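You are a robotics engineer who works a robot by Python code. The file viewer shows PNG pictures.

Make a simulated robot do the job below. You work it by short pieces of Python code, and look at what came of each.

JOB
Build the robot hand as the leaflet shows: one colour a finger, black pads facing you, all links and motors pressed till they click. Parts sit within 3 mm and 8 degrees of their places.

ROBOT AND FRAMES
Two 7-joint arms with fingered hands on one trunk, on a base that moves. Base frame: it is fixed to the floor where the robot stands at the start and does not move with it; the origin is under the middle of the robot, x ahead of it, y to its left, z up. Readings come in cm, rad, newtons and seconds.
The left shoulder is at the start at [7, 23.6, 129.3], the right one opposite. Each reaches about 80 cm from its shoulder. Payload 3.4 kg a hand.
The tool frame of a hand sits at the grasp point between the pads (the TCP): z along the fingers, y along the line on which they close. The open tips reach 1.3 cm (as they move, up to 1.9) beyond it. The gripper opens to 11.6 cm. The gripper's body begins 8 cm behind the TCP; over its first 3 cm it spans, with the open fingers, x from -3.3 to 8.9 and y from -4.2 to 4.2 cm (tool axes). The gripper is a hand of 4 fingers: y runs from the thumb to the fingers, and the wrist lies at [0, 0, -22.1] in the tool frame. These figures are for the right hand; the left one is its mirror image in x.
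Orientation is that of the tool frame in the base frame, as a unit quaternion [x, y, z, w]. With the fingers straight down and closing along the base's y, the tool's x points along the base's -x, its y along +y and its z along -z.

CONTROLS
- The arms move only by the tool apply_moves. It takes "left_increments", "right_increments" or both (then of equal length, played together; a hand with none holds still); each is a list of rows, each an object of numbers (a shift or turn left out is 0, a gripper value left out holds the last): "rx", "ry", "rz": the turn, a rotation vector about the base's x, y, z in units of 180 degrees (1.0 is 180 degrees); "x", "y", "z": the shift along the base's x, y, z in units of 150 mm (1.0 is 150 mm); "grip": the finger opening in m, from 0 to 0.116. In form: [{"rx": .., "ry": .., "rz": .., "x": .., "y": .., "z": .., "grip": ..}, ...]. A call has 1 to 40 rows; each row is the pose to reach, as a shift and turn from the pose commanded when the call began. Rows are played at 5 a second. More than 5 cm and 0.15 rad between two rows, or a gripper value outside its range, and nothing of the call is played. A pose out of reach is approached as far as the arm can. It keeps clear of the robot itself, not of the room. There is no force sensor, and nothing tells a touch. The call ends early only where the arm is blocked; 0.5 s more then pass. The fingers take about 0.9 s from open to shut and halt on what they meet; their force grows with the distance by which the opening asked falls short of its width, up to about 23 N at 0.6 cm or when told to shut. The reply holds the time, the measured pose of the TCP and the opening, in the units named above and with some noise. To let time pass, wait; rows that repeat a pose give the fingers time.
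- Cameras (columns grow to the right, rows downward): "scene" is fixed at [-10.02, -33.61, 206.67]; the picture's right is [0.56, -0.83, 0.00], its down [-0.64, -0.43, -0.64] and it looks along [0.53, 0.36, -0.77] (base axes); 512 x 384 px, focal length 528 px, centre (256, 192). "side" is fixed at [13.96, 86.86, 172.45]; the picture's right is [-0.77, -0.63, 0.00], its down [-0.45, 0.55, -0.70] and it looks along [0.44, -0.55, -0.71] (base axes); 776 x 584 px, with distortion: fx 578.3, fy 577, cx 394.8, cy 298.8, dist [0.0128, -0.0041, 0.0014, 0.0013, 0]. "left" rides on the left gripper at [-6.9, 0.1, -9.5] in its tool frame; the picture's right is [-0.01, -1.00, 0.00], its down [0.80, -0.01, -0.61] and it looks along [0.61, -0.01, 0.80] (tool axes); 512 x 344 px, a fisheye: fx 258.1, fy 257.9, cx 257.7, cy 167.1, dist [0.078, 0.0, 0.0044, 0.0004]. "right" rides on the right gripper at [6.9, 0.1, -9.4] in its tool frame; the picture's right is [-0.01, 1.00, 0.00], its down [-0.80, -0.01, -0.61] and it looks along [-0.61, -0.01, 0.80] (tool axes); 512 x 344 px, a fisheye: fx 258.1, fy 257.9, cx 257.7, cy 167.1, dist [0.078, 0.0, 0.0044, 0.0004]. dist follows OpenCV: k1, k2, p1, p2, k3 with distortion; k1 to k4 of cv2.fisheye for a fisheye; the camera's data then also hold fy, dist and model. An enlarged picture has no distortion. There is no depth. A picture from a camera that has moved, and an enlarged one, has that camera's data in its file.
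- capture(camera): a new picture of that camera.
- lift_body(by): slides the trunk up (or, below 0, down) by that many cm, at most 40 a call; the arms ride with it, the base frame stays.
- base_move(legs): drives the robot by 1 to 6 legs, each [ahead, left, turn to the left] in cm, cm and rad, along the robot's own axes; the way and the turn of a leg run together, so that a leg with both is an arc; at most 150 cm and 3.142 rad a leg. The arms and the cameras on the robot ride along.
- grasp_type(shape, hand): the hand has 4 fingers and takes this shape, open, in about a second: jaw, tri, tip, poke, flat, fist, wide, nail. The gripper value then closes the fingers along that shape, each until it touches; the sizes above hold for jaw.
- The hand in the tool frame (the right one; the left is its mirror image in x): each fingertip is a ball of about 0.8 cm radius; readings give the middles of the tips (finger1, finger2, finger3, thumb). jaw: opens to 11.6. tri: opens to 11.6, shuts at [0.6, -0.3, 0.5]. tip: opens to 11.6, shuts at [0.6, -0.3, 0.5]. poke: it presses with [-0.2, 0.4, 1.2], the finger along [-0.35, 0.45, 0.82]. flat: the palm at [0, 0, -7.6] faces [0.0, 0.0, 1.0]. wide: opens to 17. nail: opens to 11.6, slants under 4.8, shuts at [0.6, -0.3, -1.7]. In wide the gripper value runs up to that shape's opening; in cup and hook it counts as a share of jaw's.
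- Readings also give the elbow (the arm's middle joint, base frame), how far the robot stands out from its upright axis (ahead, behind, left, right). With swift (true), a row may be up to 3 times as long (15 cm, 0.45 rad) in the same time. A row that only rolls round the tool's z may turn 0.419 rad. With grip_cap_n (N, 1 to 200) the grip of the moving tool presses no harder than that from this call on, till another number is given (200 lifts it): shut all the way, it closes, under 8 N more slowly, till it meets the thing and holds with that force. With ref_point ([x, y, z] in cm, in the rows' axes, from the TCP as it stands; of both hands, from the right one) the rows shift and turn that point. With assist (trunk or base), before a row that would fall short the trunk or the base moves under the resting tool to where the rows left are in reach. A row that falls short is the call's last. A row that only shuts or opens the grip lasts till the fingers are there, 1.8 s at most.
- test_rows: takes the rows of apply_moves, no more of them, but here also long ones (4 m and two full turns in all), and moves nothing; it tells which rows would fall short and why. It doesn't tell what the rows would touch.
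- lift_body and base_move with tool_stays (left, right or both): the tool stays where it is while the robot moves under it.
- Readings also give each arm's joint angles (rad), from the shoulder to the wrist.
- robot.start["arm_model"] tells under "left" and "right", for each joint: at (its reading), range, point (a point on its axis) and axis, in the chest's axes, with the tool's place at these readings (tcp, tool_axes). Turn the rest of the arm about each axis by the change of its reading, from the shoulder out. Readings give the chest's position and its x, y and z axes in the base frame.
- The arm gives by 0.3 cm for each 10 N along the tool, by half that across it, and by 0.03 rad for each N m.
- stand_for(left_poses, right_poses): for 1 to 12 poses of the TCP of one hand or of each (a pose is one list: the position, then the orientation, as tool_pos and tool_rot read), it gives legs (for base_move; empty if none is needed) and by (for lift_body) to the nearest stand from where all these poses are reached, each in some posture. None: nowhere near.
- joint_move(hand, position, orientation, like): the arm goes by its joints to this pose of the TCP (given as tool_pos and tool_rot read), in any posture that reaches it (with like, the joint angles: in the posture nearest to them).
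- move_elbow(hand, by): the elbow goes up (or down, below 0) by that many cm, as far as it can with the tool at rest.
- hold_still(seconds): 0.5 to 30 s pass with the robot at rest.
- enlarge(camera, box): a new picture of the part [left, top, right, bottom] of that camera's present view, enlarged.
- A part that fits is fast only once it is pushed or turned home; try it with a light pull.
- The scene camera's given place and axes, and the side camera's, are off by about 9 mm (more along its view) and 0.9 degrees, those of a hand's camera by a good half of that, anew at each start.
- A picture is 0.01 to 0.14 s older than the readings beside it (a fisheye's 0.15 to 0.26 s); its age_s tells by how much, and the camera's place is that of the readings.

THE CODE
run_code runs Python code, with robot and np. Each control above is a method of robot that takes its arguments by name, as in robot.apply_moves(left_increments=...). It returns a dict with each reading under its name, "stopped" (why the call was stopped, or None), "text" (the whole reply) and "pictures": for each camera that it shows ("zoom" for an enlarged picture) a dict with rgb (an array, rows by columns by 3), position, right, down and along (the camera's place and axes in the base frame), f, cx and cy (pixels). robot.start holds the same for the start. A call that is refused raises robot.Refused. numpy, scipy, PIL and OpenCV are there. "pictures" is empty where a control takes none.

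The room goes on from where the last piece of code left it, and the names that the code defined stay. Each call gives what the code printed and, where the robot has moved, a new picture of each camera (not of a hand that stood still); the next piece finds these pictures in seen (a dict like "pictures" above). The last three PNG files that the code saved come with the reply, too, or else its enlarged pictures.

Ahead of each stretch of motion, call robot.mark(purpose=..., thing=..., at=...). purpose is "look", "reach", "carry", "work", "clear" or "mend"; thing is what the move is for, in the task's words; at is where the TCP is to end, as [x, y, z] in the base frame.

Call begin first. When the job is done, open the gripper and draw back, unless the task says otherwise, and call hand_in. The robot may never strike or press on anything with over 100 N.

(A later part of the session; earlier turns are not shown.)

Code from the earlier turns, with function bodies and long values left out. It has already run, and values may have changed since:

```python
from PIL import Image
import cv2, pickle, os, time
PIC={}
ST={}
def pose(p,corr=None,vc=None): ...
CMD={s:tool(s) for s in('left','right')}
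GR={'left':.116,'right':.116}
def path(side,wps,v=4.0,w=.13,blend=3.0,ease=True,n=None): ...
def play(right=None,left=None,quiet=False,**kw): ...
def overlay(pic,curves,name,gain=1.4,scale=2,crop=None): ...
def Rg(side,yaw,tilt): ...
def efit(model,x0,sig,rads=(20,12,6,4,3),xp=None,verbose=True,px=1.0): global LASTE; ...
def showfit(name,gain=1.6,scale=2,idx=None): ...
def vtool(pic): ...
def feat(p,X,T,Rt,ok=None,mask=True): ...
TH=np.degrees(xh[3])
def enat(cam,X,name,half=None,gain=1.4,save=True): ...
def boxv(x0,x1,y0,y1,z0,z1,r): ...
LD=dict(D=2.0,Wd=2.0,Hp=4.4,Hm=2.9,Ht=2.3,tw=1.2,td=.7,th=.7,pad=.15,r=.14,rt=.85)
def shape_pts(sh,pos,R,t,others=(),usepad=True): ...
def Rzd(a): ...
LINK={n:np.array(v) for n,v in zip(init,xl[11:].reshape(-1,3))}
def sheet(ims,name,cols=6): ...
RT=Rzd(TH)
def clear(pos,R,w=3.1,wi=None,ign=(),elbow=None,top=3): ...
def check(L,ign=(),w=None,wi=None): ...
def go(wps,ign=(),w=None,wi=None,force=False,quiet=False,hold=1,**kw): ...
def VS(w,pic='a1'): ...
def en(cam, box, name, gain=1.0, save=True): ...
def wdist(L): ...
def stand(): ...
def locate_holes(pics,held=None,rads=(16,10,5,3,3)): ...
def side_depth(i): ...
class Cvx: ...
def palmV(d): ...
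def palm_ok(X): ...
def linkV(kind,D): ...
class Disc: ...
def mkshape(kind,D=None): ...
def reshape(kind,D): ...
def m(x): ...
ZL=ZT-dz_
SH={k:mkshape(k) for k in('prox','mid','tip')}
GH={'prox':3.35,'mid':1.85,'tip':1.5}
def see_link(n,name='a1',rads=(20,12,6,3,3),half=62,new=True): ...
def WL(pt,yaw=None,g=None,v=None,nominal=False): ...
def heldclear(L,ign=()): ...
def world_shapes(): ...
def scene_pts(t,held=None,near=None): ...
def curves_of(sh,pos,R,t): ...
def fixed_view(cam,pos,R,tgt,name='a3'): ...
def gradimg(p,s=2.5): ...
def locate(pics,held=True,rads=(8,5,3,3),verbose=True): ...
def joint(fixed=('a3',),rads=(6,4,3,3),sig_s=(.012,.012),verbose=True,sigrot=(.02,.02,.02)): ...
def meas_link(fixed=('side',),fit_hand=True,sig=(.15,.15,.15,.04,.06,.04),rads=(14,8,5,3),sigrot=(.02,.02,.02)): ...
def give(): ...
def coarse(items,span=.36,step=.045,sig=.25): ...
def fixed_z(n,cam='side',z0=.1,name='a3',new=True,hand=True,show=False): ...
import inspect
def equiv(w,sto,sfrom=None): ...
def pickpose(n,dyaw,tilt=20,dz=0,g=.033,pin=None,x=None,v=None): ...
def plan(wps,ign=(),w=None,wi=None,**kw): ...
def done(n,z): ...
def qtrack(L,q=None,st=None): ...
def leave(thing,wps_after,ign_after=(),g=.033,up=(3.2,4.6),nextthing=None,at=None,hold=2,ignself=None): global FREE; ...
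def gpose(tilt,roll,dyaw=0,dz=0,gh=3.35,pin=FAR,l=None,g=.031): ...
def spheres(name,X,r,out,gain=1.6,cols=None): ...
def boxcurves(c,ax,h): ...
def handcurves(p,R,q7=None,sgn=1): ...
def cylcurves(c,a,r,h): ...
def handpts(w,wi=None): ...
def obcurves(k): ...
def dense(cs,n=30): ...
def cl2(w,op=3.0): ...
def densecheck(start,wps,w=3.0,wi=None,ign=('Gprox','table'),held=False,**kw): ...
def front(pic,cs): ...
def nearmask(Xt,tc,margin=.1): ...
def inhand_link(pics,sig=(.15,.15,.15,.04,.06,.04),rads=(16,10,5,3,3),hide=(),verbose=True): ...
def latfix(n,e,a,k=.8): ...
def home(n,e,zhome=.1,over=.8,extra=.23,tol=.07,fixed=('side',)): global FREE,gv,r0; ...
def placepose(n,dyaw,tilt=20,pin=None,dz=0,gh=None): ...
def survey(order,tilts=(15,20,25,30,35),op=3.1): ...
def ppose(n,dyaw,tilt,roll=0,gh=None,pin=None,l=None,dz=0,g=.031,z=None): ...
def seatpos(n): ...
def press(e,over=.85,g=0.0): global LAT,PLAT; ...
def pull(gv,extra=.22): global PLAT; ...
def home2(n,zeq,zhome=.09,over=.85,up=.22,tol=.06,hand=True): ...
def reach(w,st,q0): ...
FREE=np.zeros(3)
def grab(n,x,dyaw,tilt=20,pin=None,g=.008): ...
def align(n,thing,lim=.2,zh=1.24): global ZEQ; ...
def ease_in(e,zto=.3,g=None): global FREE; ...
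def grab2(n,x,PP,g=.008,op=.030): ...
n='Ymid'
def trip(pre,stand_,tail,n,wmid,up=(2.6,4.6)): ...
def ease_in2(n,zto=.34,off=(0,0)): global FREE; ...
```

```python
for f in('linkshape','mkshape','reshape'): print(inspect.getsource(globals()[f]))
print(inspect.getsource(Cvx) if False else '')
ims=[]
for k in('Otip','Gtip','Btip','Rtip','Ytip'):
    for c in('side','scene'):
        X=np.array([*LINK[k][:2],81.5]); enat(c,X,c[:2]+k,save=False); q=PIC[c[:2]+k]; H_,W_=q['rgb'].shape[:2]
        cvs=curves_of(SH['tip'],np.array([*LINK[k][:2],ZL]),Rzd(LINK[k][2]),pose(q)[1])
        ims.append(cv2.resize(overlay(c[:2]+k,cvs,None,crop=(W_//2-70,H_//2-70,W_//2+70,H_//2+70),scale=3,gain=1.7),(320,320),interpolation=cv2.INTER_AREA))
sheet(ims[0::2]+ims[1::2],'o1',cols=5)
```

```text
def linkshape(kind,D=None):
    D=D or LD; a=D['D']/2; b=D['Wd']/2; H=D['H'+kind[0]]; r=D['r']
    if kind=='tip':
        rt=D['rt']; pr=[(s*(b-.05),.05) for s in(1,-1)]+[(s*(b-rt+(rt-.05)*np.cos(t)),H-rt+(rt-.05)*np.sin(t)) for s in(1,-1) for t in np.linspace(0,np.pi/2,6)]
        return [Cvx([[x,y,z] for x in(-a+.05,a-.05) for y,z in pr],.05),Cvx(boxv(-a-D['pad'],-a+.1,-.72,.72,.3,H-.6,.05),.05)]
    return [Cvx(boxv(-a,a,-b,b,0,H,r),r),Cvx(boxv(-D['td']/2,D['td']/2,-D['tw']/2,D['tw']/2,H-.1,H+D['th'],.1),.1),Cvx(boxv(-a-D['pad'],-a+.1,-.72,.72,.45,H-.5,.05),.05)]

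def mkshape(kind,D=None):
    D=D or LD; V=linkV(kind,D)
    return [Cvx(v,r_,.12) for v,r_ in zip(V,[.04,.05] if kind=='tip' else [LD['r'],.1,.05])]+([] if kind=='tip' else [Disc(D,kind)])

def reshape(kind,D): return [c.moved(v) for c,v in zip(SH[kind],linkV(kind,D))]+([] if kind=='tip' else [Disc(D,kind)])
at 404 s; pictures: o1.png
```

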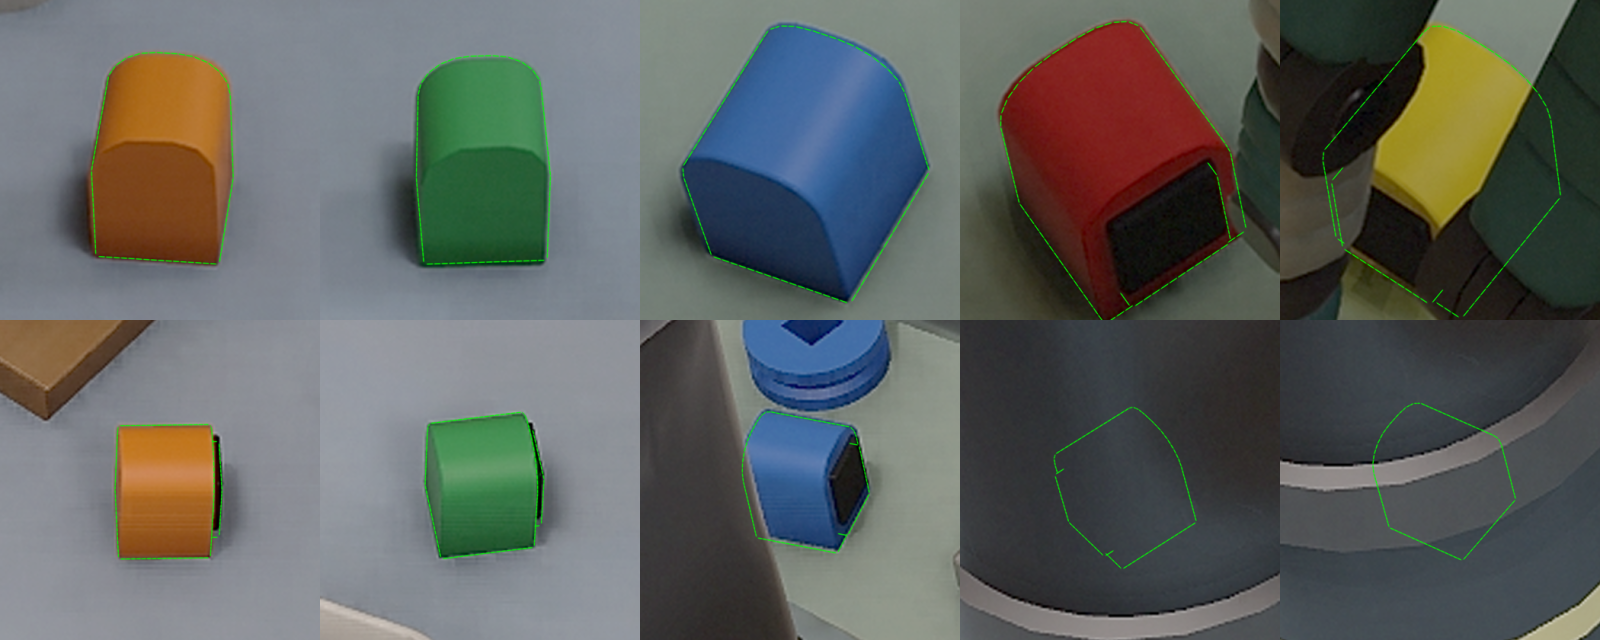

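```python
TD=dict(Dt=2.076,Wt=2.057,Ht=2.8,ry=.9,rz=.7,taper=0.0,pad=.2,pw=.72,tz0=.5,tz1=.7)
def tipV(D):
    a=D['Dt']/2; b=D['Wt']/2; H=D['Ht']; r=.03; ry,rz=D['ry'],D['rz']; b2=b-D['taper']
    pr=[(s*(b-r),r) for s in(1,-1)]+[(s*(b2-ry+(ry-r)*np.cos(t)),H-rz+(rz-r)*np.sin(t)) for s in(1,-1) for t in np.linspace(0.05,np.pi/2-.02,7)]
    return [np.array([[x,y,z] for x in(-a+r,a-r) for y,z in pr]),np.array(boxv(-a-D['pad'],-a+.1,-D['pw'],D['pw'],D['tz0'],H-D['tz1'],.05))]
def settip(): SH['tip']=[Cvx(v,r_,.12) for v,r_ in zip(tipV(TD),[.03,.05])]; LD['Ht']=TD['Ht']
settip()
TK=['Dt','Wt','Ht','ry','rz','taper','pad','pw','tz0','tz1']; TS=[.04,.04,.15,.08,.2,.04,.02,.05,.15,.15]
def fit_tip(views,rads=(8,5,3,3)):
    """views: list of (pic, name, own offset sigma); all tips share the shape"""
    names=sorted({v[1] for v in views}); x0=[TD[k] for k in TK]; sg=list(TS)
    for k in names: x0+=list(LINK[k]); sg+=[.3,.3,3]
    for v in views: x0+=[0,0,0]; sg+=[v[2]]*3
    nb=len(TK); no=nb+3*len(names)
    def m(x):
        sh=[c.moved(v) for c,v in zip(SH['tip'],tipV(dict(zip(TK,x[:nb]))))]; out=[]
        for i,(pic,k,_) in enumerate(views):
            l=x[nb+3*names.index(k):][:3]; Rt=pose(PIC[pic]); X,T,ok=shape_pts(sh,np.array([l[0],l[1],80.02])+x[no+3*i:no+3*i+3],Rzd(l[2]),Rt[1]); out.append(feat(PIC[pic],X,T,Rt,ok))
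        return out
    x=efit(m,x0,sg,rads=rads,px=1.0,verbose=False); sd=LASTE[2]
    print({k:(round(v,3),round(s,3)) for k,v,s in zip(TK,x,sd)}); print(x[nb:no].reshape(-1,3),x[no:].reshape(-1,3))
    return dict(zip(TK,map(float,x[:nb])))
views=[('siOtip','Otip',.1),('scOtip','Otip',.1),('siGtip','Gtip',.1),('scGtip','Gtip',.1),('siBtip','Btip',.1),('scBtip','Btip',.1),('siRtip','Rtip',.1),('tipB','Btip',.15)]
D_=fit_tip(views); showfit('o1',scale=1,idx=[7]); TD.update(D_); settip()
ims=[]
for k in('Otip','Gtip','Btip','Rtip'):
    for c in('side','scene'):
        q=PIC[c[:2]+k]; H_,W_=q['rgb'].shape[:2]
        cvs=curves_of(SH['tip'],np.array([*LINK[k][:2],80.02]),Rzd(LINK[k][2]),pose(q)[1])
        ims.append(cv2.resize(overlay(c[:2]+k,cvs,None,crop=(W_//2-70,H_//2-70,W_//2+70,H_//2+70),scale=3,gain=1.7),(320,320),interpolation=cv2.INTER_AREA))
sheet(ims[0::2]+ims[1::2],'o2',cols=4)
```

```text
{'Dt': (np.float64(2.123), np.float64(0.008)), 'Wt': (np.float64(2.062), np.float64(0.016)), 'Ht': (np.float64(2.783), np.float64(0.023)), 'ry': (np.float64(0.895), np.float64(0.061)), 'rz': (np.float64(0.875), np.float64(0.057)), 'taper': (np.float64(-0.011), np.float64(0.014)), 'pad': (np.float64(0.194), np.float64(0.007)), 'pw': (np.float64(0.723), np.float64(0.017)), 'tz0': (np.float64(0.383), np.float64(0.027)), 'tz1': (np.float64(0.523), np.float64(0.028))}
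[[ 68.526  62.431 109.846]
 [ 71.491  14.013 132.375]
 [ 79.88   19.155 124.769]
 [ 57.166  60.198 -12.696]] [[-0.002 -0.033  0.029]
 [ 0.009  0.033  0.016]
 [-0.009 -0.018  0.024]
 [ 0.014  0.021  0.012]
 [-0.011 -0.055  0.021]
 [ 0.019  0.068  0.055]
 [ 0.004 -0.004  0.008]
 [ 0.006 -0.024 -0.142]]
at 404 s; pictures: o1.png, o2.png
```

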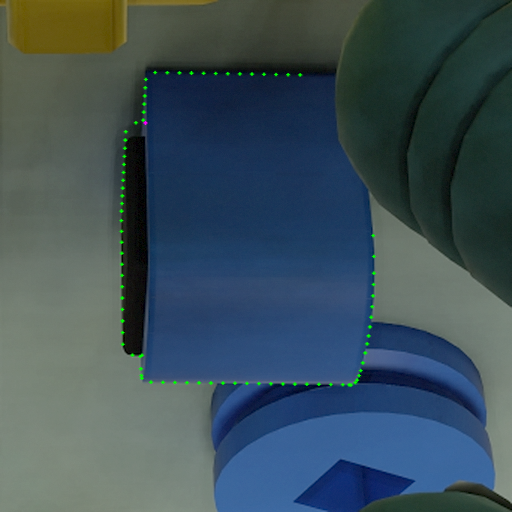

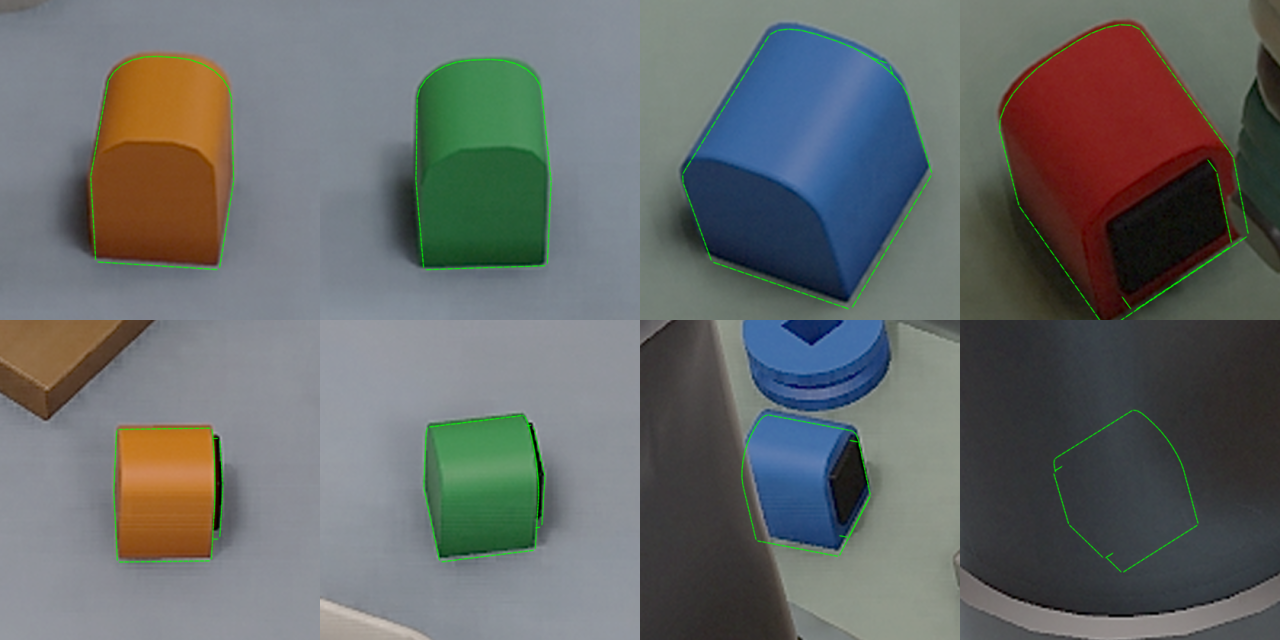

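```python
TD.update(Dt=2.09,tz0=.5,taper=0.0,Wt=2.06); settip()
for k,v in zip(('Btip','Gtip','Otip','Rtip'),([68.5,62.42,110.],[71.48,14.0,132.6],[79.86,19.155,125.],[57.15,60.21,-12.5])): LINK[k]=np.array(v)
n='Otip'
for t in (22,25,27):
    w=placepose(n,-90,t); print(t,clear(w[0],w[1],1.8,0,top=3),clear(w[0]-[0,0,.3],w[1],1.8,0,top=3))
PP=dict(dyaw=-90,tilt=25,roll=0)
wp=ppose(n,**PP,g=.030); wv=ppose(n,**PP,dz=2.6,g=.030); print(clear(wp[0],wp[1],3.0,ign=[n]))
wps=[(np.array([64,-13,107.3]),Rg('right',-60,25),.033),(np.array([71,6,99.]),Rg('right',0,25),.031),(wv[0]+[-3,-2,4],wv[1],.030),wv]
p0,R0c=CMD['right']; GR['right']=.033; L=plan([(p0+[0,0,2.6],R0c,.033,2.5),(p0+[0,0,4.4],R0c,.033)]+wps+[wp],ign=[n,'Ymid']); GR['right']=0.
qt=qtrack(L)
for (a,b,g),t,d in zip(L,qt,wdist(L)): print(a,t[0],d,clear(a,b,3.1,elbow=t[2],ign=[n],top=2))
```

```text
22 [(0.64, 'Omid', 'near'), (2.1, 'Bmid', 'cam'), (2.11, 'Ymid', 'near')] [(0.52, 'Omid', 'near'), (1.8, 'Bmid', 'cam'), (2.0, 'Gmid', 'cam')]
25 [(0.64, 'Omid', 'near'), (1.57, 'Bmid', 'cam'), (2.02, 'Gmid', 'cam')] [(0.52, 'Omid', 'near'), (1.27, 'Bmid', 'cam'), (1.76, 'Gmid', 'cam')]
27 [(0.64, 'Omid', 'near'), (1.2, 'Bmid', 'cam'), (1.89, 'Gmid', 'cam')] [(0.52, 'Omid', 'near'), (0.9, 'Bmid', 'cam'), (1.67, 'Gmid', 'cam')]
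[(0.74, 'table', 'near'), (1.11, 'wood', 'idle'), (1.41, 'post1', 'idle')]
rows 23 clearance ((0.74, 'table', 'near'), 22) | every row is in reach
wdist 32.6 56.2
[ 64.783 -27.366 104.65 ] [ 1.78  1.09 -1.88  1.79  1.28 -1.75  0.68] 40.7 [(0.41, 'Ymid', 'near'), (1.35, 'Gmid', 'near')]
[ 64.763 -27.007 107.177] [ 1.83  1.08 -1.85  1.79  1.31 -1.81  0.67] 40.5 [(1.91, 'Ymid', 'near'), (2.55, 'Gmid', 'near')]
[ 64.637 -24.698 107.745] [ 1.84  1.08 -1.84  1.88  1.31 -1.8   0.63] 38.8 [(2.1, 'Gmid', 'near'), (3.01, 'Bmid', 'near')]
[ 64.485 -21.897 107.639] [ 1.84  1.07 -1.83  1.96  1.31 -1.78  0.61] 37.0 [(1.79, 'Bmid', 'near'), (2.77, 'Rmid', 'near')]
[ 64.332 -19.096 107.532] [ 1.84  1.05 -1.82  2.03  1.31 -1.76  0.58] 35.4 [(1.6, 'Rmid', 'near'), (2.66, 'Bmid', 'near')]
[ 64.179 -16.294 107.425] [ 1.84  1.02 -1.82  2.09  1.31 -1.74  0.55] 34.0 [(2.51, 'Rmid', 'near'), (3.91, 'Bmid', 'idle')]
[ 64.099 -13.532 107.254] [ 1.84  0.98 -1.81  2.14  1.31 -1.71  0.52] 32.9 [(3.71, 'Rmid', 'idle'), (4.67, 'Bmid', 'idle')]
[ 64.689 -11.129 106.483] [ 1.82  0.93 -1.81  2.15  1.29 -1.66  0.47] 32.6 [(3.39, 'Rmid', 'idle'), (5.42, 'Bmid', 'idle')]
[ 65.526  -8.859 105.491] [ 1.8   0.88 -1.82  2.14  1.25 -1.61  0.4 ] 32.8 [(4.11, 'Rmid', 'idle'), (6.0, 'Rprox', 'idle')]
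[ 66.362  -6.588 104.499] [ 1.78  0.83 -1.82  2.13  1.22 -1.55  0.34] 33.0 [(5.83, 'Rmid', 'idle'), (7.14, 'Rprox', 'idle')]
[ 67.199  -4.318 103.507] [ 1.75  0.78 -1.83  2.11  1.19 -1.5   0.26] 33.5 [(7.49, 'Rmid', 'idle'), (8.77, 'Rprox', 'idle')]
[ 68.035  -2.047 102.515] [ 1.73  0.73 -1.84  2.08  1.16 -1.44  0.18] 34.2 [(8.89, 'Rmid', 'idle'), (10.3, 'Rprox', 'idle')]
[ 68.872   0.223 101.524] [ 1.71  0.67 -1.85  2.05  1.14 -1.38  0.09] 35.0 [(10.7, 'Rmid', 'idle'), (11.71, 'Rprox', 'idle')]
[ 69.708   2.493 100.532] [ 1.69  0.62 -1.86  2.01  1.12 -1.31 -0.  ] 35.9 [(12.76, 'Rmid', 'idle'), (13.33, 'Rprox', 'near')]
[70.545  4.764 99.54 ] [ 1.66  0.57 -1.86  1.96  1.11 -1.25 -0.1 ] 37.1 [(12.48, 'leafS', 'idle'), (14.9, 'Rmid', 'near')]
[71.672  7.118 98.112] [ 1.63  0.51 -1.87  1.88  1.1  -1.17 -0.22] 38.8 [(10.75, 'leafS', 'idle'), (13.53, 'Gtip', 'near')]
[73.129  9.568 96.189] [ 1.59  0.43 -1.88  1.77  1.1  -1.09 -0.35] 41.1 [(8.53, 'leafS', 'idle'), (11.24, 'Gtip', 'near')]
[74.592 12.019 94.258] [ 1.54  0.35 -1.89  1.64  1.12 -1.   -0.51] 43.6 [(6.33, 'leafS', 'idle'), (9.28, 'Gtip', 'near')]
[76.054 14.47  92.327] [ 1.5   0.27 -1.89  1.49  1.17 -0.92 -0.69] 46.3 [(4.43, 'leafS', 'idle'), (7.57, 'Gtip', 'near')]
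[77.526 16.908 90.383] [ 1.44  0.17 -1.89  1.32  1.25 -0.84 -0.91] 49.2 [(3.62, 'leafS', 'idle'), (6.03, 'post1', 'idle')]
[79.371 18.787 87.931] [ 1.36  0.05 -1.88  1.09  1.32 -0.8  -1.09] 52.4 [(2.36, 'leafS', 'near'), (3.54, 'post1', 'idle')]
[80.992 19.867 84.829] [ 1.26 -0.08 -1.87  0.81  1.38 -0.75 -1.25] 55.3 [(1.52, 'leafS', 'near'), (1.59, 'post1', 'idle')]
[81.14  19.966 82.972] [ 1.21 -0.13 -1.86  0.7   1.4  -0.72 -1.32] 56.2 [(0.74, 'table', 'near'), (1.11, 'wood', 'idle')]
at 404 s; pictures: scene, side
```

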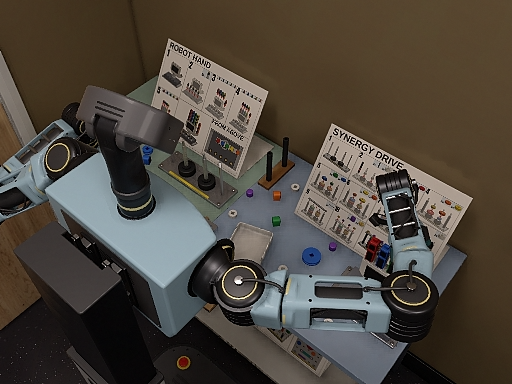

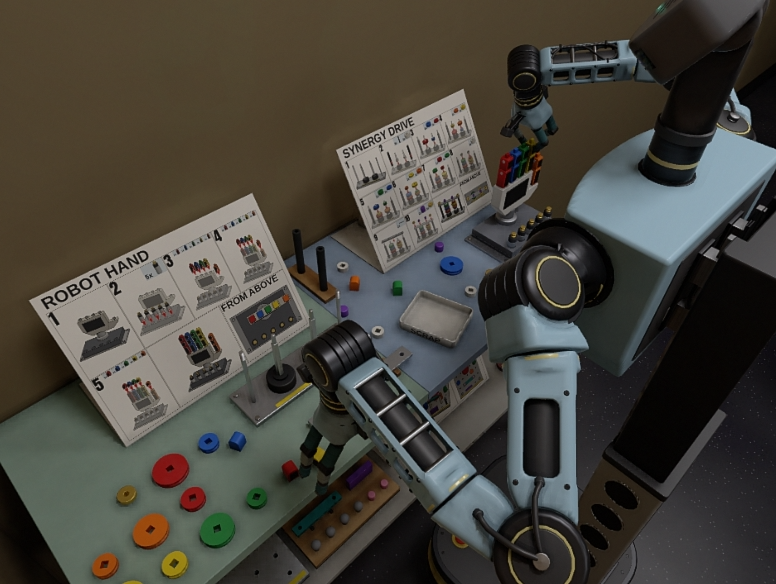

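```python
PP=dict(dyaw=-90,tilt=22,roll=0)
wp=ppose(n,**PP,g=.030); wv=ppose(n,**PP,dz=2.7,g=.030); print(clear(wp[0],wp[1],3.0,ign=[n]))
wps=[(np.array([64,-13,107.8]),Rg('right',-60,24),.033),(np.array([71,6,99.]),Rg('right',0,23),.031),(wv[0]+[-3,-1.7,4],wv[1],.030),wv]
p0,R0c=CMD['right']; GR['right']=.033; L=path('right',[(p0+[0,0,2.6],R0c,.033,2.5),(p0+[0,0,4.8],R0c,.033)]+wps+[(wp[0]+[.2,.2,-.2],wp[1],.03)]); ok=check(L,ign=[n,'Ymid']); GR['right']=0.
print(qtrack(L)[-1],wdist(L)[-1]); assert ok
leave('yellow middle link',wps,[n],g=.033,up=(2.6,4.8),nextthing='orange tip',at=wp[0])
x=see_link(n,half=50); print(x); fixed_z('Ymid',hand=False); PIC['tipO']=PIC['a1']
```

```text
[(0.74, 'table', 'near'), (0.93, 'wood', 'idle'), (1.33, 'post1', 'idle')]
rows 23 clearance ((0.54, 'table', 'near'), 22) | every row is in reach
(array([ 1.18, -0.24, -1.81,  0.49,  1.46, -0.79, -1.47]), np.float64(0.0), array([ 51.,  -0., 115.])) 57.4
rows 24 clearance ((1.33, 'post1', 'idle'), 21) | every row is in reach
own [0.51, 2.17, 3.31, 4.53, 5.66, 7.31]
arm (1.33, 'post1', 'idle') q end [ 1.26 -0.14 -1.82  0.72  1.43 -0.83 -1.33] max ik err 0.02
>> ["right joints allow a turn about the tool's z of: [2.269, -3.665]"]
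>> ["right joints allow a turn about the tool's z of: [4.363, -1.571]"]
right pos [81.41 19.97 85.62] err [ 0.22 -0.03  0.03] roterr deg [0.02 0.12 0.11] w 2.96 
   tips [[1.94, 2.29, 0.48], [-1.94, 2.43, 0.49], [-1.91, -2.36, 0.54], [1.87, -2.28, 0.58]] 
   q [1.25, -0.12, -1.782, 0.714, 1.398, -0.845, -1.354] elbow [52.65, -3.24, 117.0]
t 411.5 base [22.34, 17.31, -0.104] chest [22.19, 17.84, 125.92] stopped None
fit n 134 inl 133 rms 0.53 x [ 79.68   19.076  80.033 125.595] sd [0.011 0.007 0.017 0.264]
[ 79.68   19.076  80.033 125.595]
   side z of Ymid: 0.054 +-0.052 (u -0.003, n 9)
at 412 s; pictures: scene, right, side, o1.png
```

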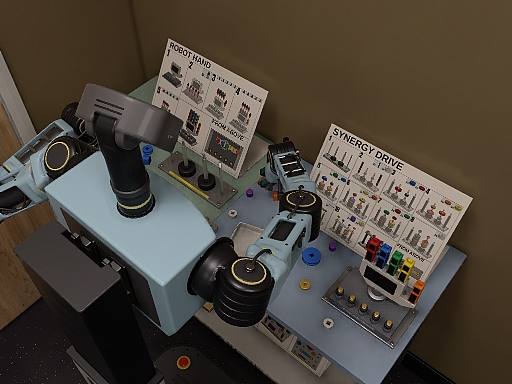

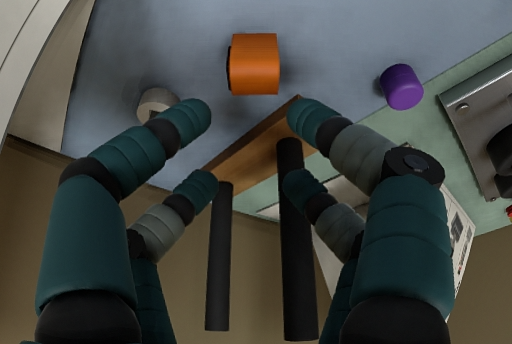

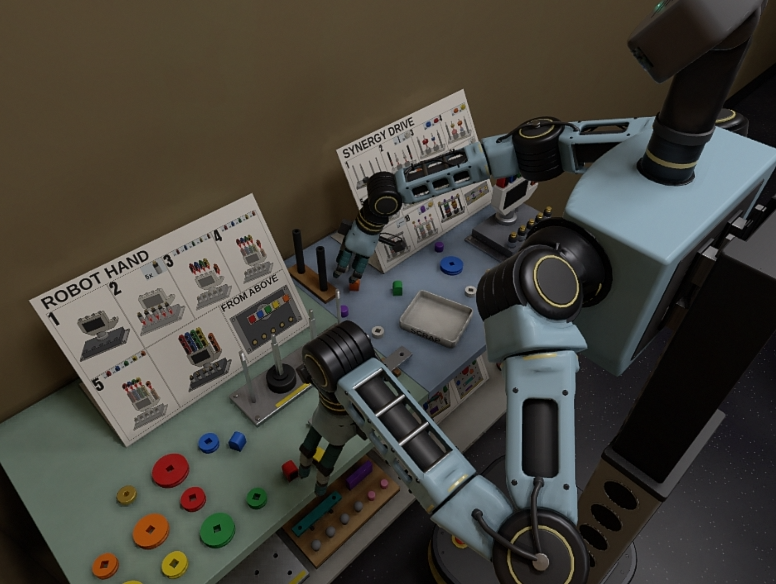

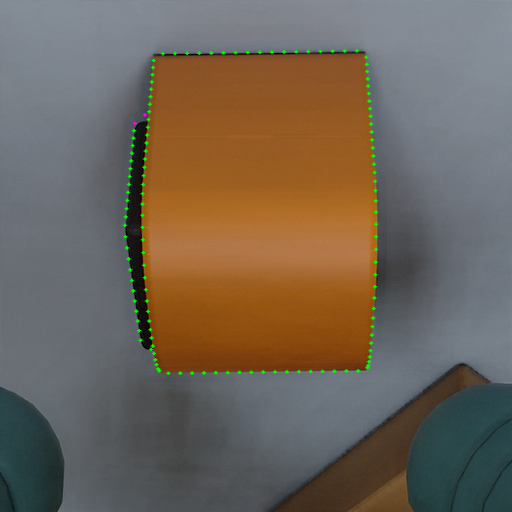

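```python
TD.update(tz0=.56); settip(); GH['tip']=1.75
ok=grab2(n,x,PP); assert ok
tgt=seatpos(n); robot.mark(purpose='carry',thing='orange tip',at=[float(v) for v in WL(tgt,nominal=True)[0]])
en('right',[185,25,325,175],'a1',save=False); inhand_link(['a1'],rads=(20,12,6,3,3),sig=(.15,.15,.15,.04,.015,.04)); showfit('o2',scale=1)
p0,R0c=CMD['right']
wps=[(p0+[-.3,-.1,2.8],R0c,0.0,2.5),(p0+[-3.2,-1.7,6.5],R0c,0.0),(np.array([70,5,99.]),Rg('right',-3,22),0.),WL(tgt+RT@[-4.5,19,7.0],yaw=TH+30),WL(tgt+RT@[-5,2,6.2],yaw=TH+2),WL(tgt+RT@[-1.5,-.3,5]),WL(tgt+RT@[0,-.1,3.2]),WL(tgt+[0,0,1.6],v=2)]
oo=densecheck(CMD['right'],wps,w=1.8,wi=0,held=True,ign=['table'])
print(min(o[1] for o in oo),min(o[2] for o in oo)); print(*oo[-9:],sep='\n')
assert min(o[1][0] for o in oo)>.6 and min(o[2][0] for o in oo)>.45
go(wps,w=1.8,wi=0,hold=2)
e,a=meas_link(sig=(.08,.1,.08,.03,.012,.03))
```

```text
move [-0.319  0.04  -2.593]
rows 4 clearance ((0.84, 'table', 'near'), 3) | every row is in reach
>> ["right joints allow a turn about the tool's z of: [4.363, -1.571]"]
>> ["right joints allow a turn about the tool's z of: [4.363, -1.571]"]
width 1.72 [[1.9, 1.69, 0.39], [-1.94, 0.6, 0.18], [-1.98, -0.67, 0.14], [1.93, -1.72, 0.47]]
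fit n 87 inl 86 rms 0.32 x [-0.093 -0.034  0.242  0.016  0.001  0.002] sd [0.017 0.006 0.03  0.012 0.012 0.009]
   in hand: grip pt [1.787 0.094 0.542] turn vs nominal (deg, tool axes) [0.9 0.1 0.1]
(1.67, 'Ymid', 'near') (0.67, 'Omid')
(array([ 63.1, -11.1, 106.7]), (4.56, 'Rmid', 'idle'), (5.55, 'Rmid'))
(array([ 62.3, -13.8, 107.3]), (3.82, 'Rmid', 'idle'), (3.69, 'Rmid'))
(array([ 61.6, -17.7, 107.1]), (2.75, 'Rmid', 'near'), (2.62, 'Rmid'))
(array([ 61. , -21.6, 106.9]), (2.65, 'Bmid', 'near'), (2.69, 'Bmid'))
(array([ 60.3, -25.5, 106.7]), (2.53, 'Gmid', 'near'), (2.76, 'Ymid'))
(array([ 60.2, -29.1, 106.4]), (2.11, 'Ymid', 'near'), (2.38, 'Ymid'))
(array([ 62.6, -31.4, 105.2]), (1.67, 'Ymid', 'near'), (1.95, 'Ymid'))
(array([ 64.3, -31.8, 103. ]), (1.92, 'Ymid', 'near'), (1.67, 'Omid'))
(array([ 64.4, -31.8, 102. ]), (1.96, 'Omid', 'near'), (0.67, 'Omid'))
rows 26 clearance ((1.96, 'Omid', 'near'), 23) | every row is in reach
>> ["right joints allow a turn about the tool's z of: [2.443, -3.491]"]
right pos [ 64.39 -31.71 101.97] err [-0.01  0.06  0.02] roterr deg [-0.09 -0.14  0.11] w 1.69 
   tips [[1.9, 1.69, 0.39], [-1.95, 0.53, 0.1], [-1.93, -0.55, 0.0], [1.89, -1.6, 0.4]] 
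   q [1.71, 1.222, -1.852, 1.731, 1.246, -1.587, 0.515] elbow [35.93, -32.92, 127.03]
t 420.1 base [22.34, 17.31, -0.104] chest [22.19, 17.68, 126.34] stopped None
fit n 35 inl 35 rms 0.18 x [-0.038  0.069 -0.035  0.     0.     0.007] sd [0.032 0.012 0.048 0.018 0.012 0.014]
   in hand: grip pt [1.749 0.163 0.507] turn vs nominal (deg, tool axes) [0.9 0.1 0.5]
fit n 285 inl 278 rms 0.74 x [ 0.    -0.001 -0.001  0.041 -0.182 -0.054] sd [0.001 0.001 0.001 0.008 0.008 0.009]
   hand only: link-seat [ 0.061 -0.025  1.684]
JOINT link-seat [ 0.056 -0.009  1.673] turn [ 0.2 -0.2 -0.7] sd [0.01  0.036 0.025] [1.1 0.6 0.7] scales [ 0.002 -0.001] fixed off [0.02  0.018 0.012] grip pt [1.755 0.163 0.507] vis-cmd [-0.024  0.004  0.027]
at 420 s; pictures: scene, right, side, o2.png, o1.png
```

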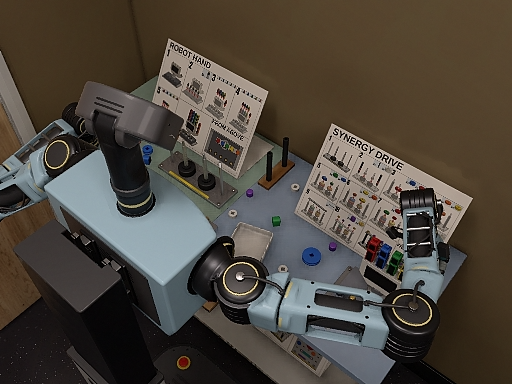

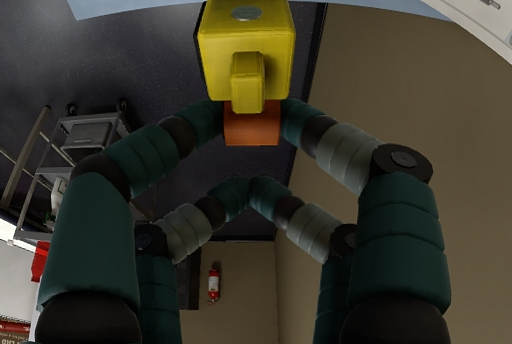

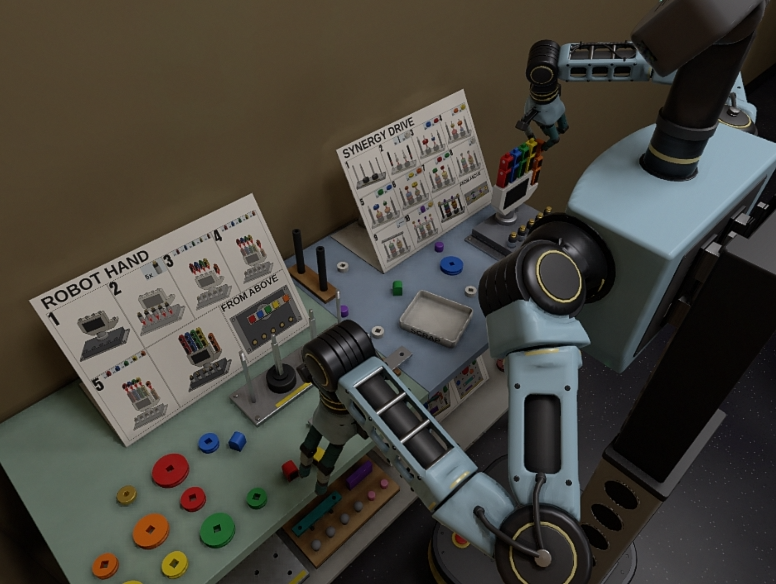

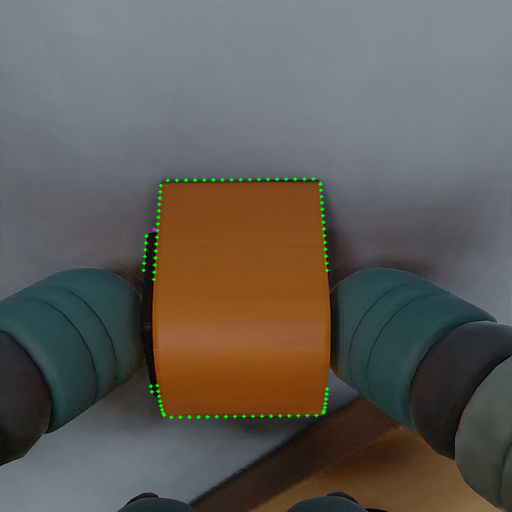

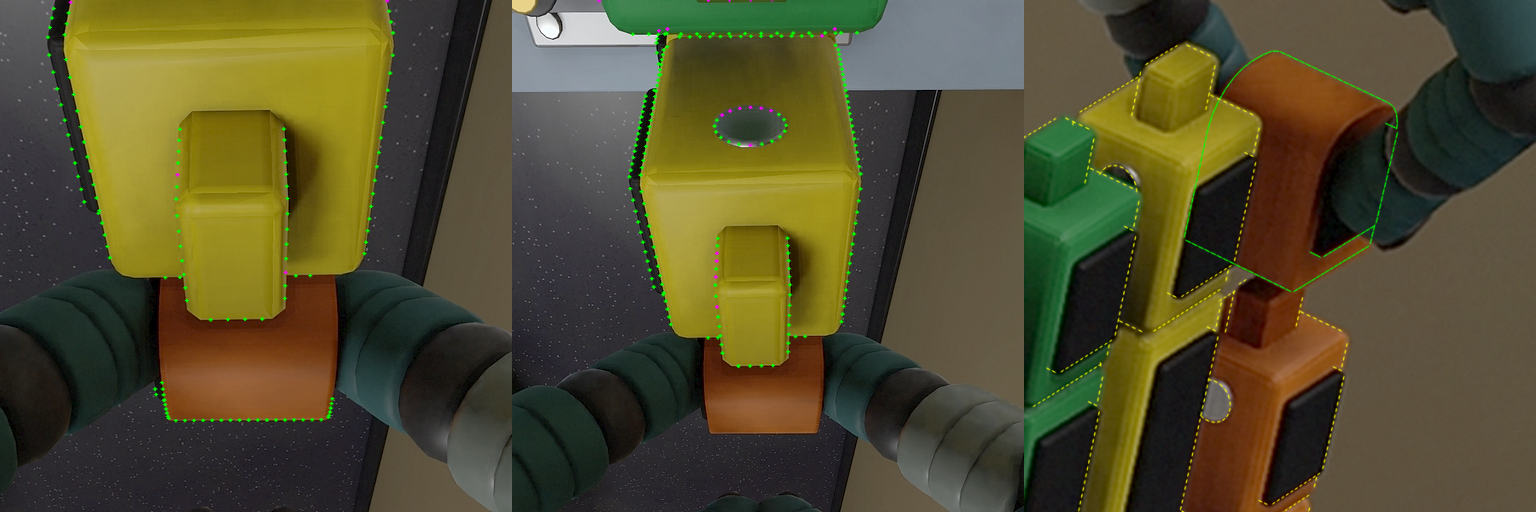

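```python
SIGT=(.06,.1,.06,.03,.012,.03)
robot.mark(purpose='work',thing='orange tip',at=[float(v) for v in WL(tgt)[0]])
go([VS(WL(tgt+[0,0,1.26]))],n=2,hold=2,w=1.8,wi=0,quiet=True)
e,a=meas_link(sig=SIGT,sigrot=(.012,.012,.012)); fixed_z(n,z0=1.26)
```

```text
rows 4 clearance ((1.57, 'Omid', 'near'), 1) | every row is in reach
>> ["right joints allow a turn about the tool's z of: [2.443, -3.491]"]
fit n 35 inl 35 rms 0.19 x [-0.001  0.001 -0.009 -0.002  0.     0.   ] sd [0.027 0.012 0.04  0.018 0.012 0.014]
   in hand: grip pt [1.754 0.164 0.498] turn vs nominal (deg, tool axes) [1.1 0.4 0.8]
fit n 289 inl 280 rms 0.89 x [-0.    -0.002 -0.001  0.046 -0.17  -0.097] sd [0.001 0.001 0.001 0.008 0.007 0.008]
   hand only: link-seat [ 0.078 -0.005  1.303]
JOINT link-seat [ 0.072 -0.057  1.246] turn [ 0.2 -0.1 -0.1] sd [0.01  0.036 0.024] [0.7 0.5 0.6] scales [ 0.006 -0.003] fixed off [0.02  0.019 0.012] grip pt [1.726 0.16  0.559] vis-cmd [ 0.04  -0.022  0.047]
   side z of Otip: 1.273 +-0.019 (u 0.006, n 57)
at 421 s; pictures: scene, right, side, o1.png
```

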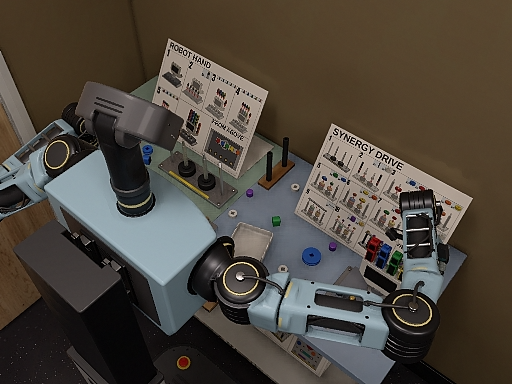

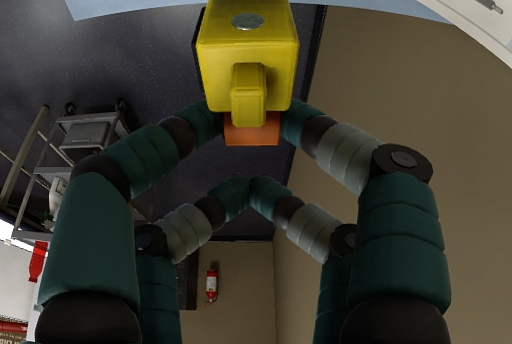

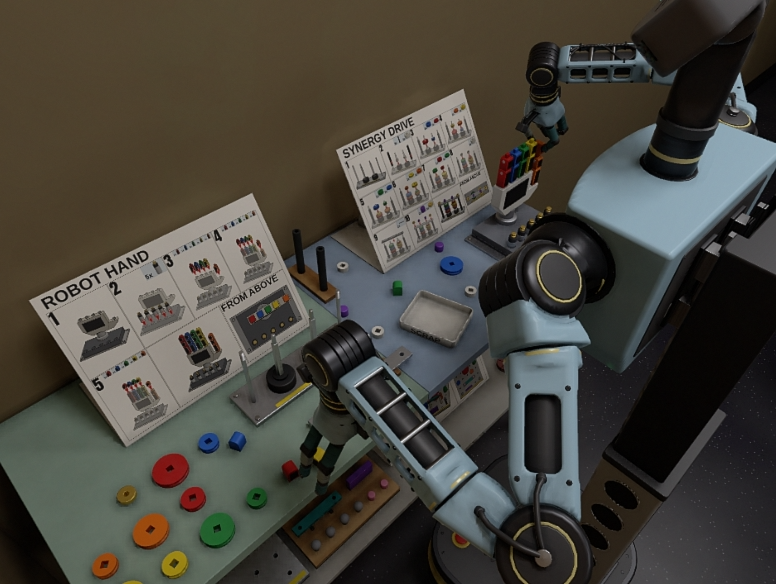

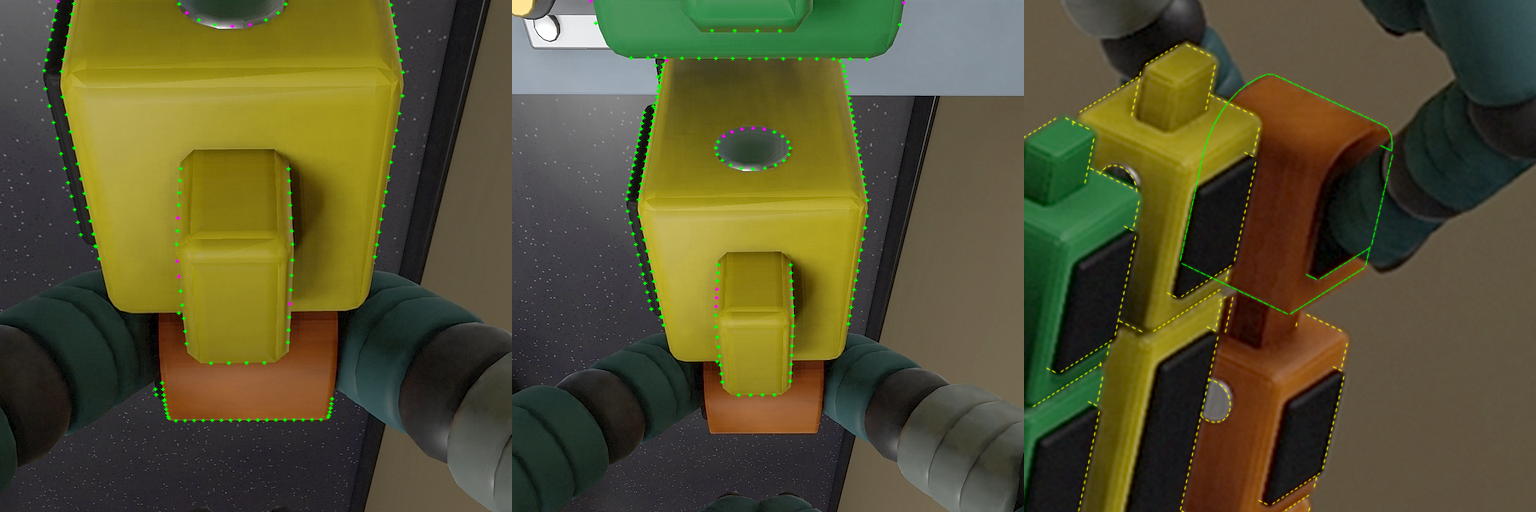

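```python
ease_in(np.array([.06,-.035,1.26]),zto=.35)
zs=fixed_z(n,z0=.35); im=fixed_view('side',seatpos(n)+[0,0,zs],RT,seatpos(n)); en('right',[185,25,325,175],'p1',save=False)
sheet([im,cv2.resize((255*(PIC['p1']['rgb']/255.)**(1/1.4)).astype(np.uint8),(512,512))],'o1',cols=2); print(np.array(ST['right_tool_pos'])-CMD['right'][0])
```

```text
>> ["right joints allow a turn about the tool's z of: [2.443, -3.491]"]
   side z of Otip: 0.339 +-0.046 (u 0.001, n 12)
[0.151 0.031 0.352]
at 422 s; pictures: scene, right, side, o1.png
```

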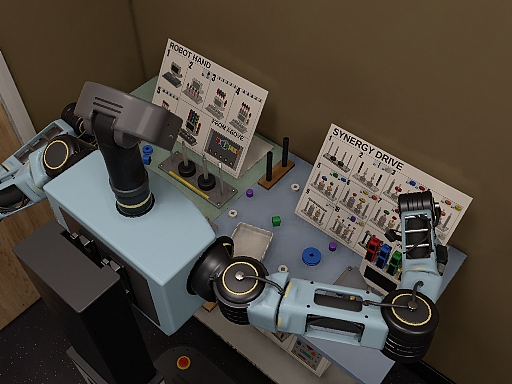

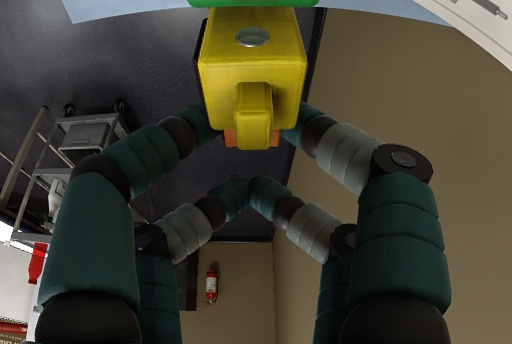

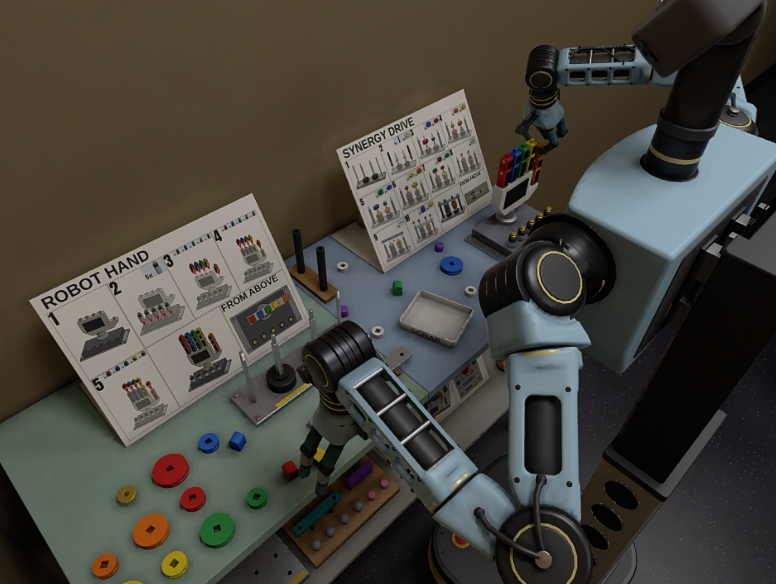

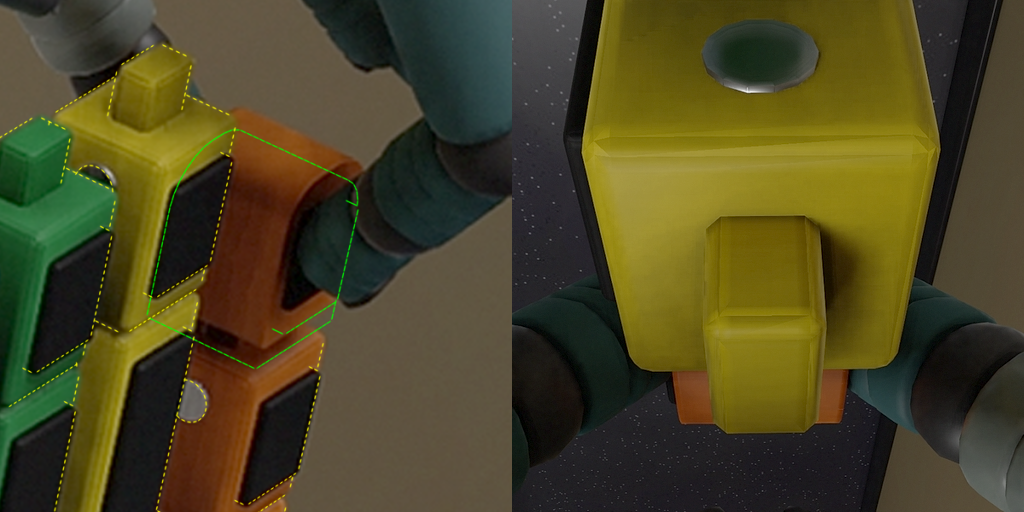

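```python
zs=fixed_z(n,z0=.72)
e,a=meas_link(sig=(.06,.06,.08,.03,.02,.03),sigrot=(.03,.03,.02))
enat('side',seatpos(n)+[0,0,1],'h1',save=False); q=PIC['h1']; im=(255*(q['rgb']/255.)**(1/2.0)).astype(np.uint8); H_,W_=im.shape[:2]
Image.fromarray(cv2.resize(im[H_//2-70:H_//2+70,W_//2-70:W_//2+70],None,fx=6,fy=6,interpolation=cv2.INTER_CUBIC)).save('o2.png')
```

```text
side z of Otip: 0.714 +-0.018 (u -0.011, n 45)
fit n 21 inl 21 rms 0.35 x [-0.02   0.002 -0.072  0.    -0.     0.001] sd [0.035 0.014 0.045 0.019 0.02  0.018]
   in hand: grip pt [1.707 0.161 0.486] turn vs nominal (deg, tool axes) [1.3 0.4 0.7]
fit n 267 inl 260 rms 0.75 x [-0.001 -0.002 -0.    -0.137 -0.227 -0.152] sd [0.001 0.001 0.001 0.006 0.006 0.008]
   hand only: link-seat [-0.019  0.015  0.821]
JOINT link-seat [-0.045  0.105  0.781] turn [-0.1  0.7  0.2] sd [0.012 0.055 0.03 ] [1.5 0.9 0.8] scales [ 0.002 -0.008] fixed off [0.02  0.019 0.009] grip pt [1.818 0.154 0.448] vis-cmd [ 0.021 -0.007  0.429]
at 422 s; pictures: o1.png, o2.png
```

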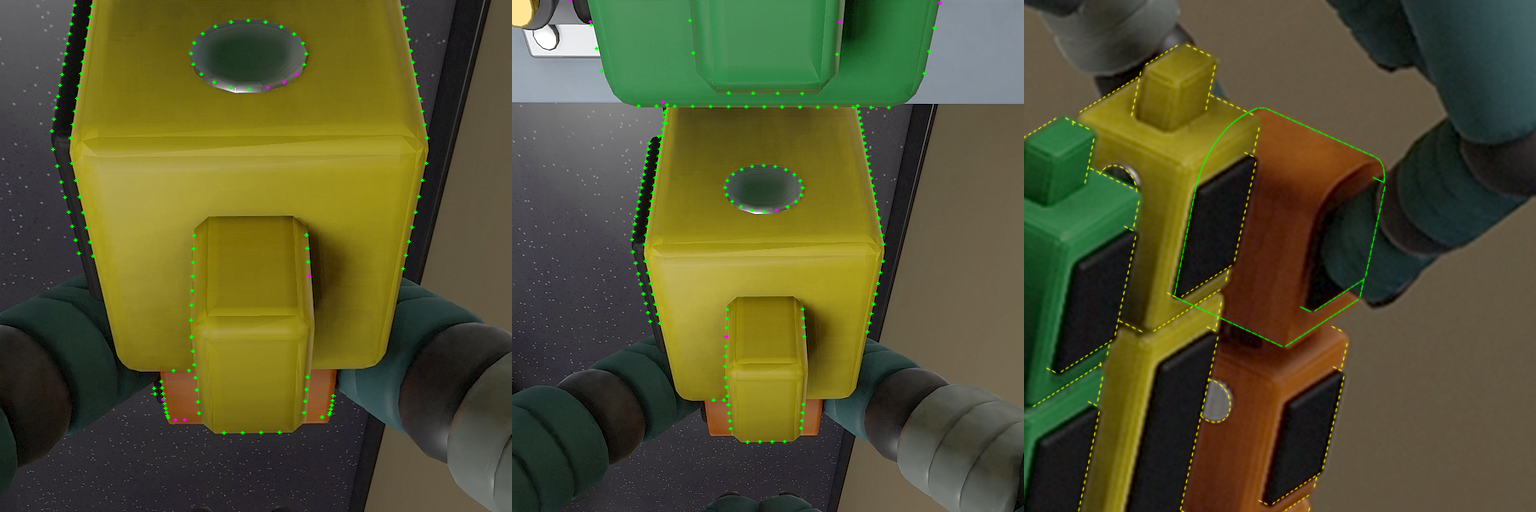

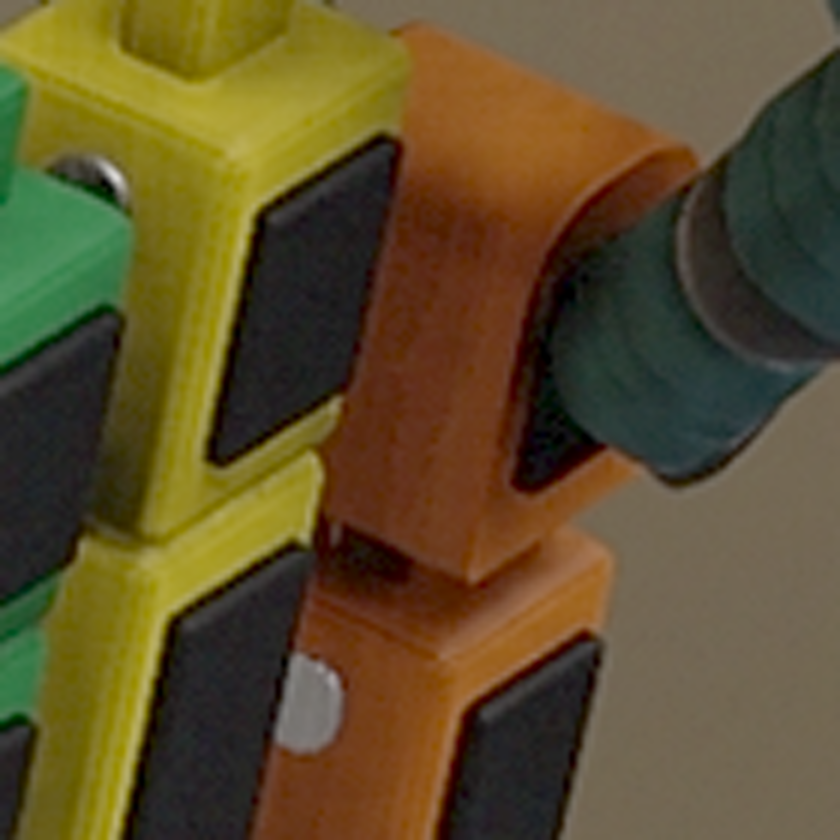

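```python
robot.mark(purpose='mend',thing='orange tip',at=[float(v) for v in WL(tgt)[0]])
p,R=CMD['right']; d=RT@[.08,-.05,0]
play(right=[(p+d*.4+[0,0,.36],R,0.),(p+d+[0,0,.36],R,0.),(p+d+[0,0,.15],R,0.),(p+d,R,0.),(p+d,R,0.)],quiet=True)
print(np.array(ST['right_tool_pos'])-CMD['right'][0])
def side_z(n,zs=(.15,.35,.55,.75,.95)):
    best=None; first=True
    import io,contextlib
    for z0 in zs:
        with contextlib.redirect_stdout(io.StringIO()) as f: z=fixed_z(n,z0=z0,new=first)
        first=False; E=LASTE[0][0]; M=LASTE[1][0]; r=np.abs(((M[1]-E[0])*E[1]).sum(1)); sc=float((E[2]*(r<1.2)).sum())
        if best is None or sc>best[0]: best=(sc,z,f.getvalue())
    print(best[2].strip(),'score',round(best[0],1)); return best[1]
zs=side_z(n)
e,a=meas_link(sig=(.06,.06,.08,.03,.02,.03),sigrot=(.02,.02,.02))
```

```text
>> ["right joints allow a turn about the tool's z of: [2.443, -3.491]"]
[-0.044  0.139  0.392]
side z of Otip: 0.705 +-0.018 (u -0.010, n 50) score 47.5
fit n 14 inl 14 rms 0.33 x [-0.04   0.003 -0.027 -0.003  0.     0.006] sd [0.037 0.016 0.049 0.024 0.02  0.02 ]
   in hand: grip pt [1.778 0.157 0.421] turn vs nominal (deg, tool axes) [1.7 0.3 0.6]
fit n 265 inl 259 rms 0.84 x [-0.001 -0.     0.     0.    -0.134 -0.027] sd [0.001 0.001 0.001 0.006 0.007 0.008]
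   hand only: link-seat [0.023 0.068 0.774]
JOINT link-seat [ 0.011 -0.012  0.701] turn [-0.1  1.  -0.1] sd [0.011 0.048 0.029] [1.1 0.7 0.9] scales [ 0.003 -0.005] fixed off [0.019 0.02  0.01 ] grip pt [1.738 0.15  0.498] vis-cmd [0.016 0.02  0.365]
at 424 s; pictures: scene, side, o1.png
```

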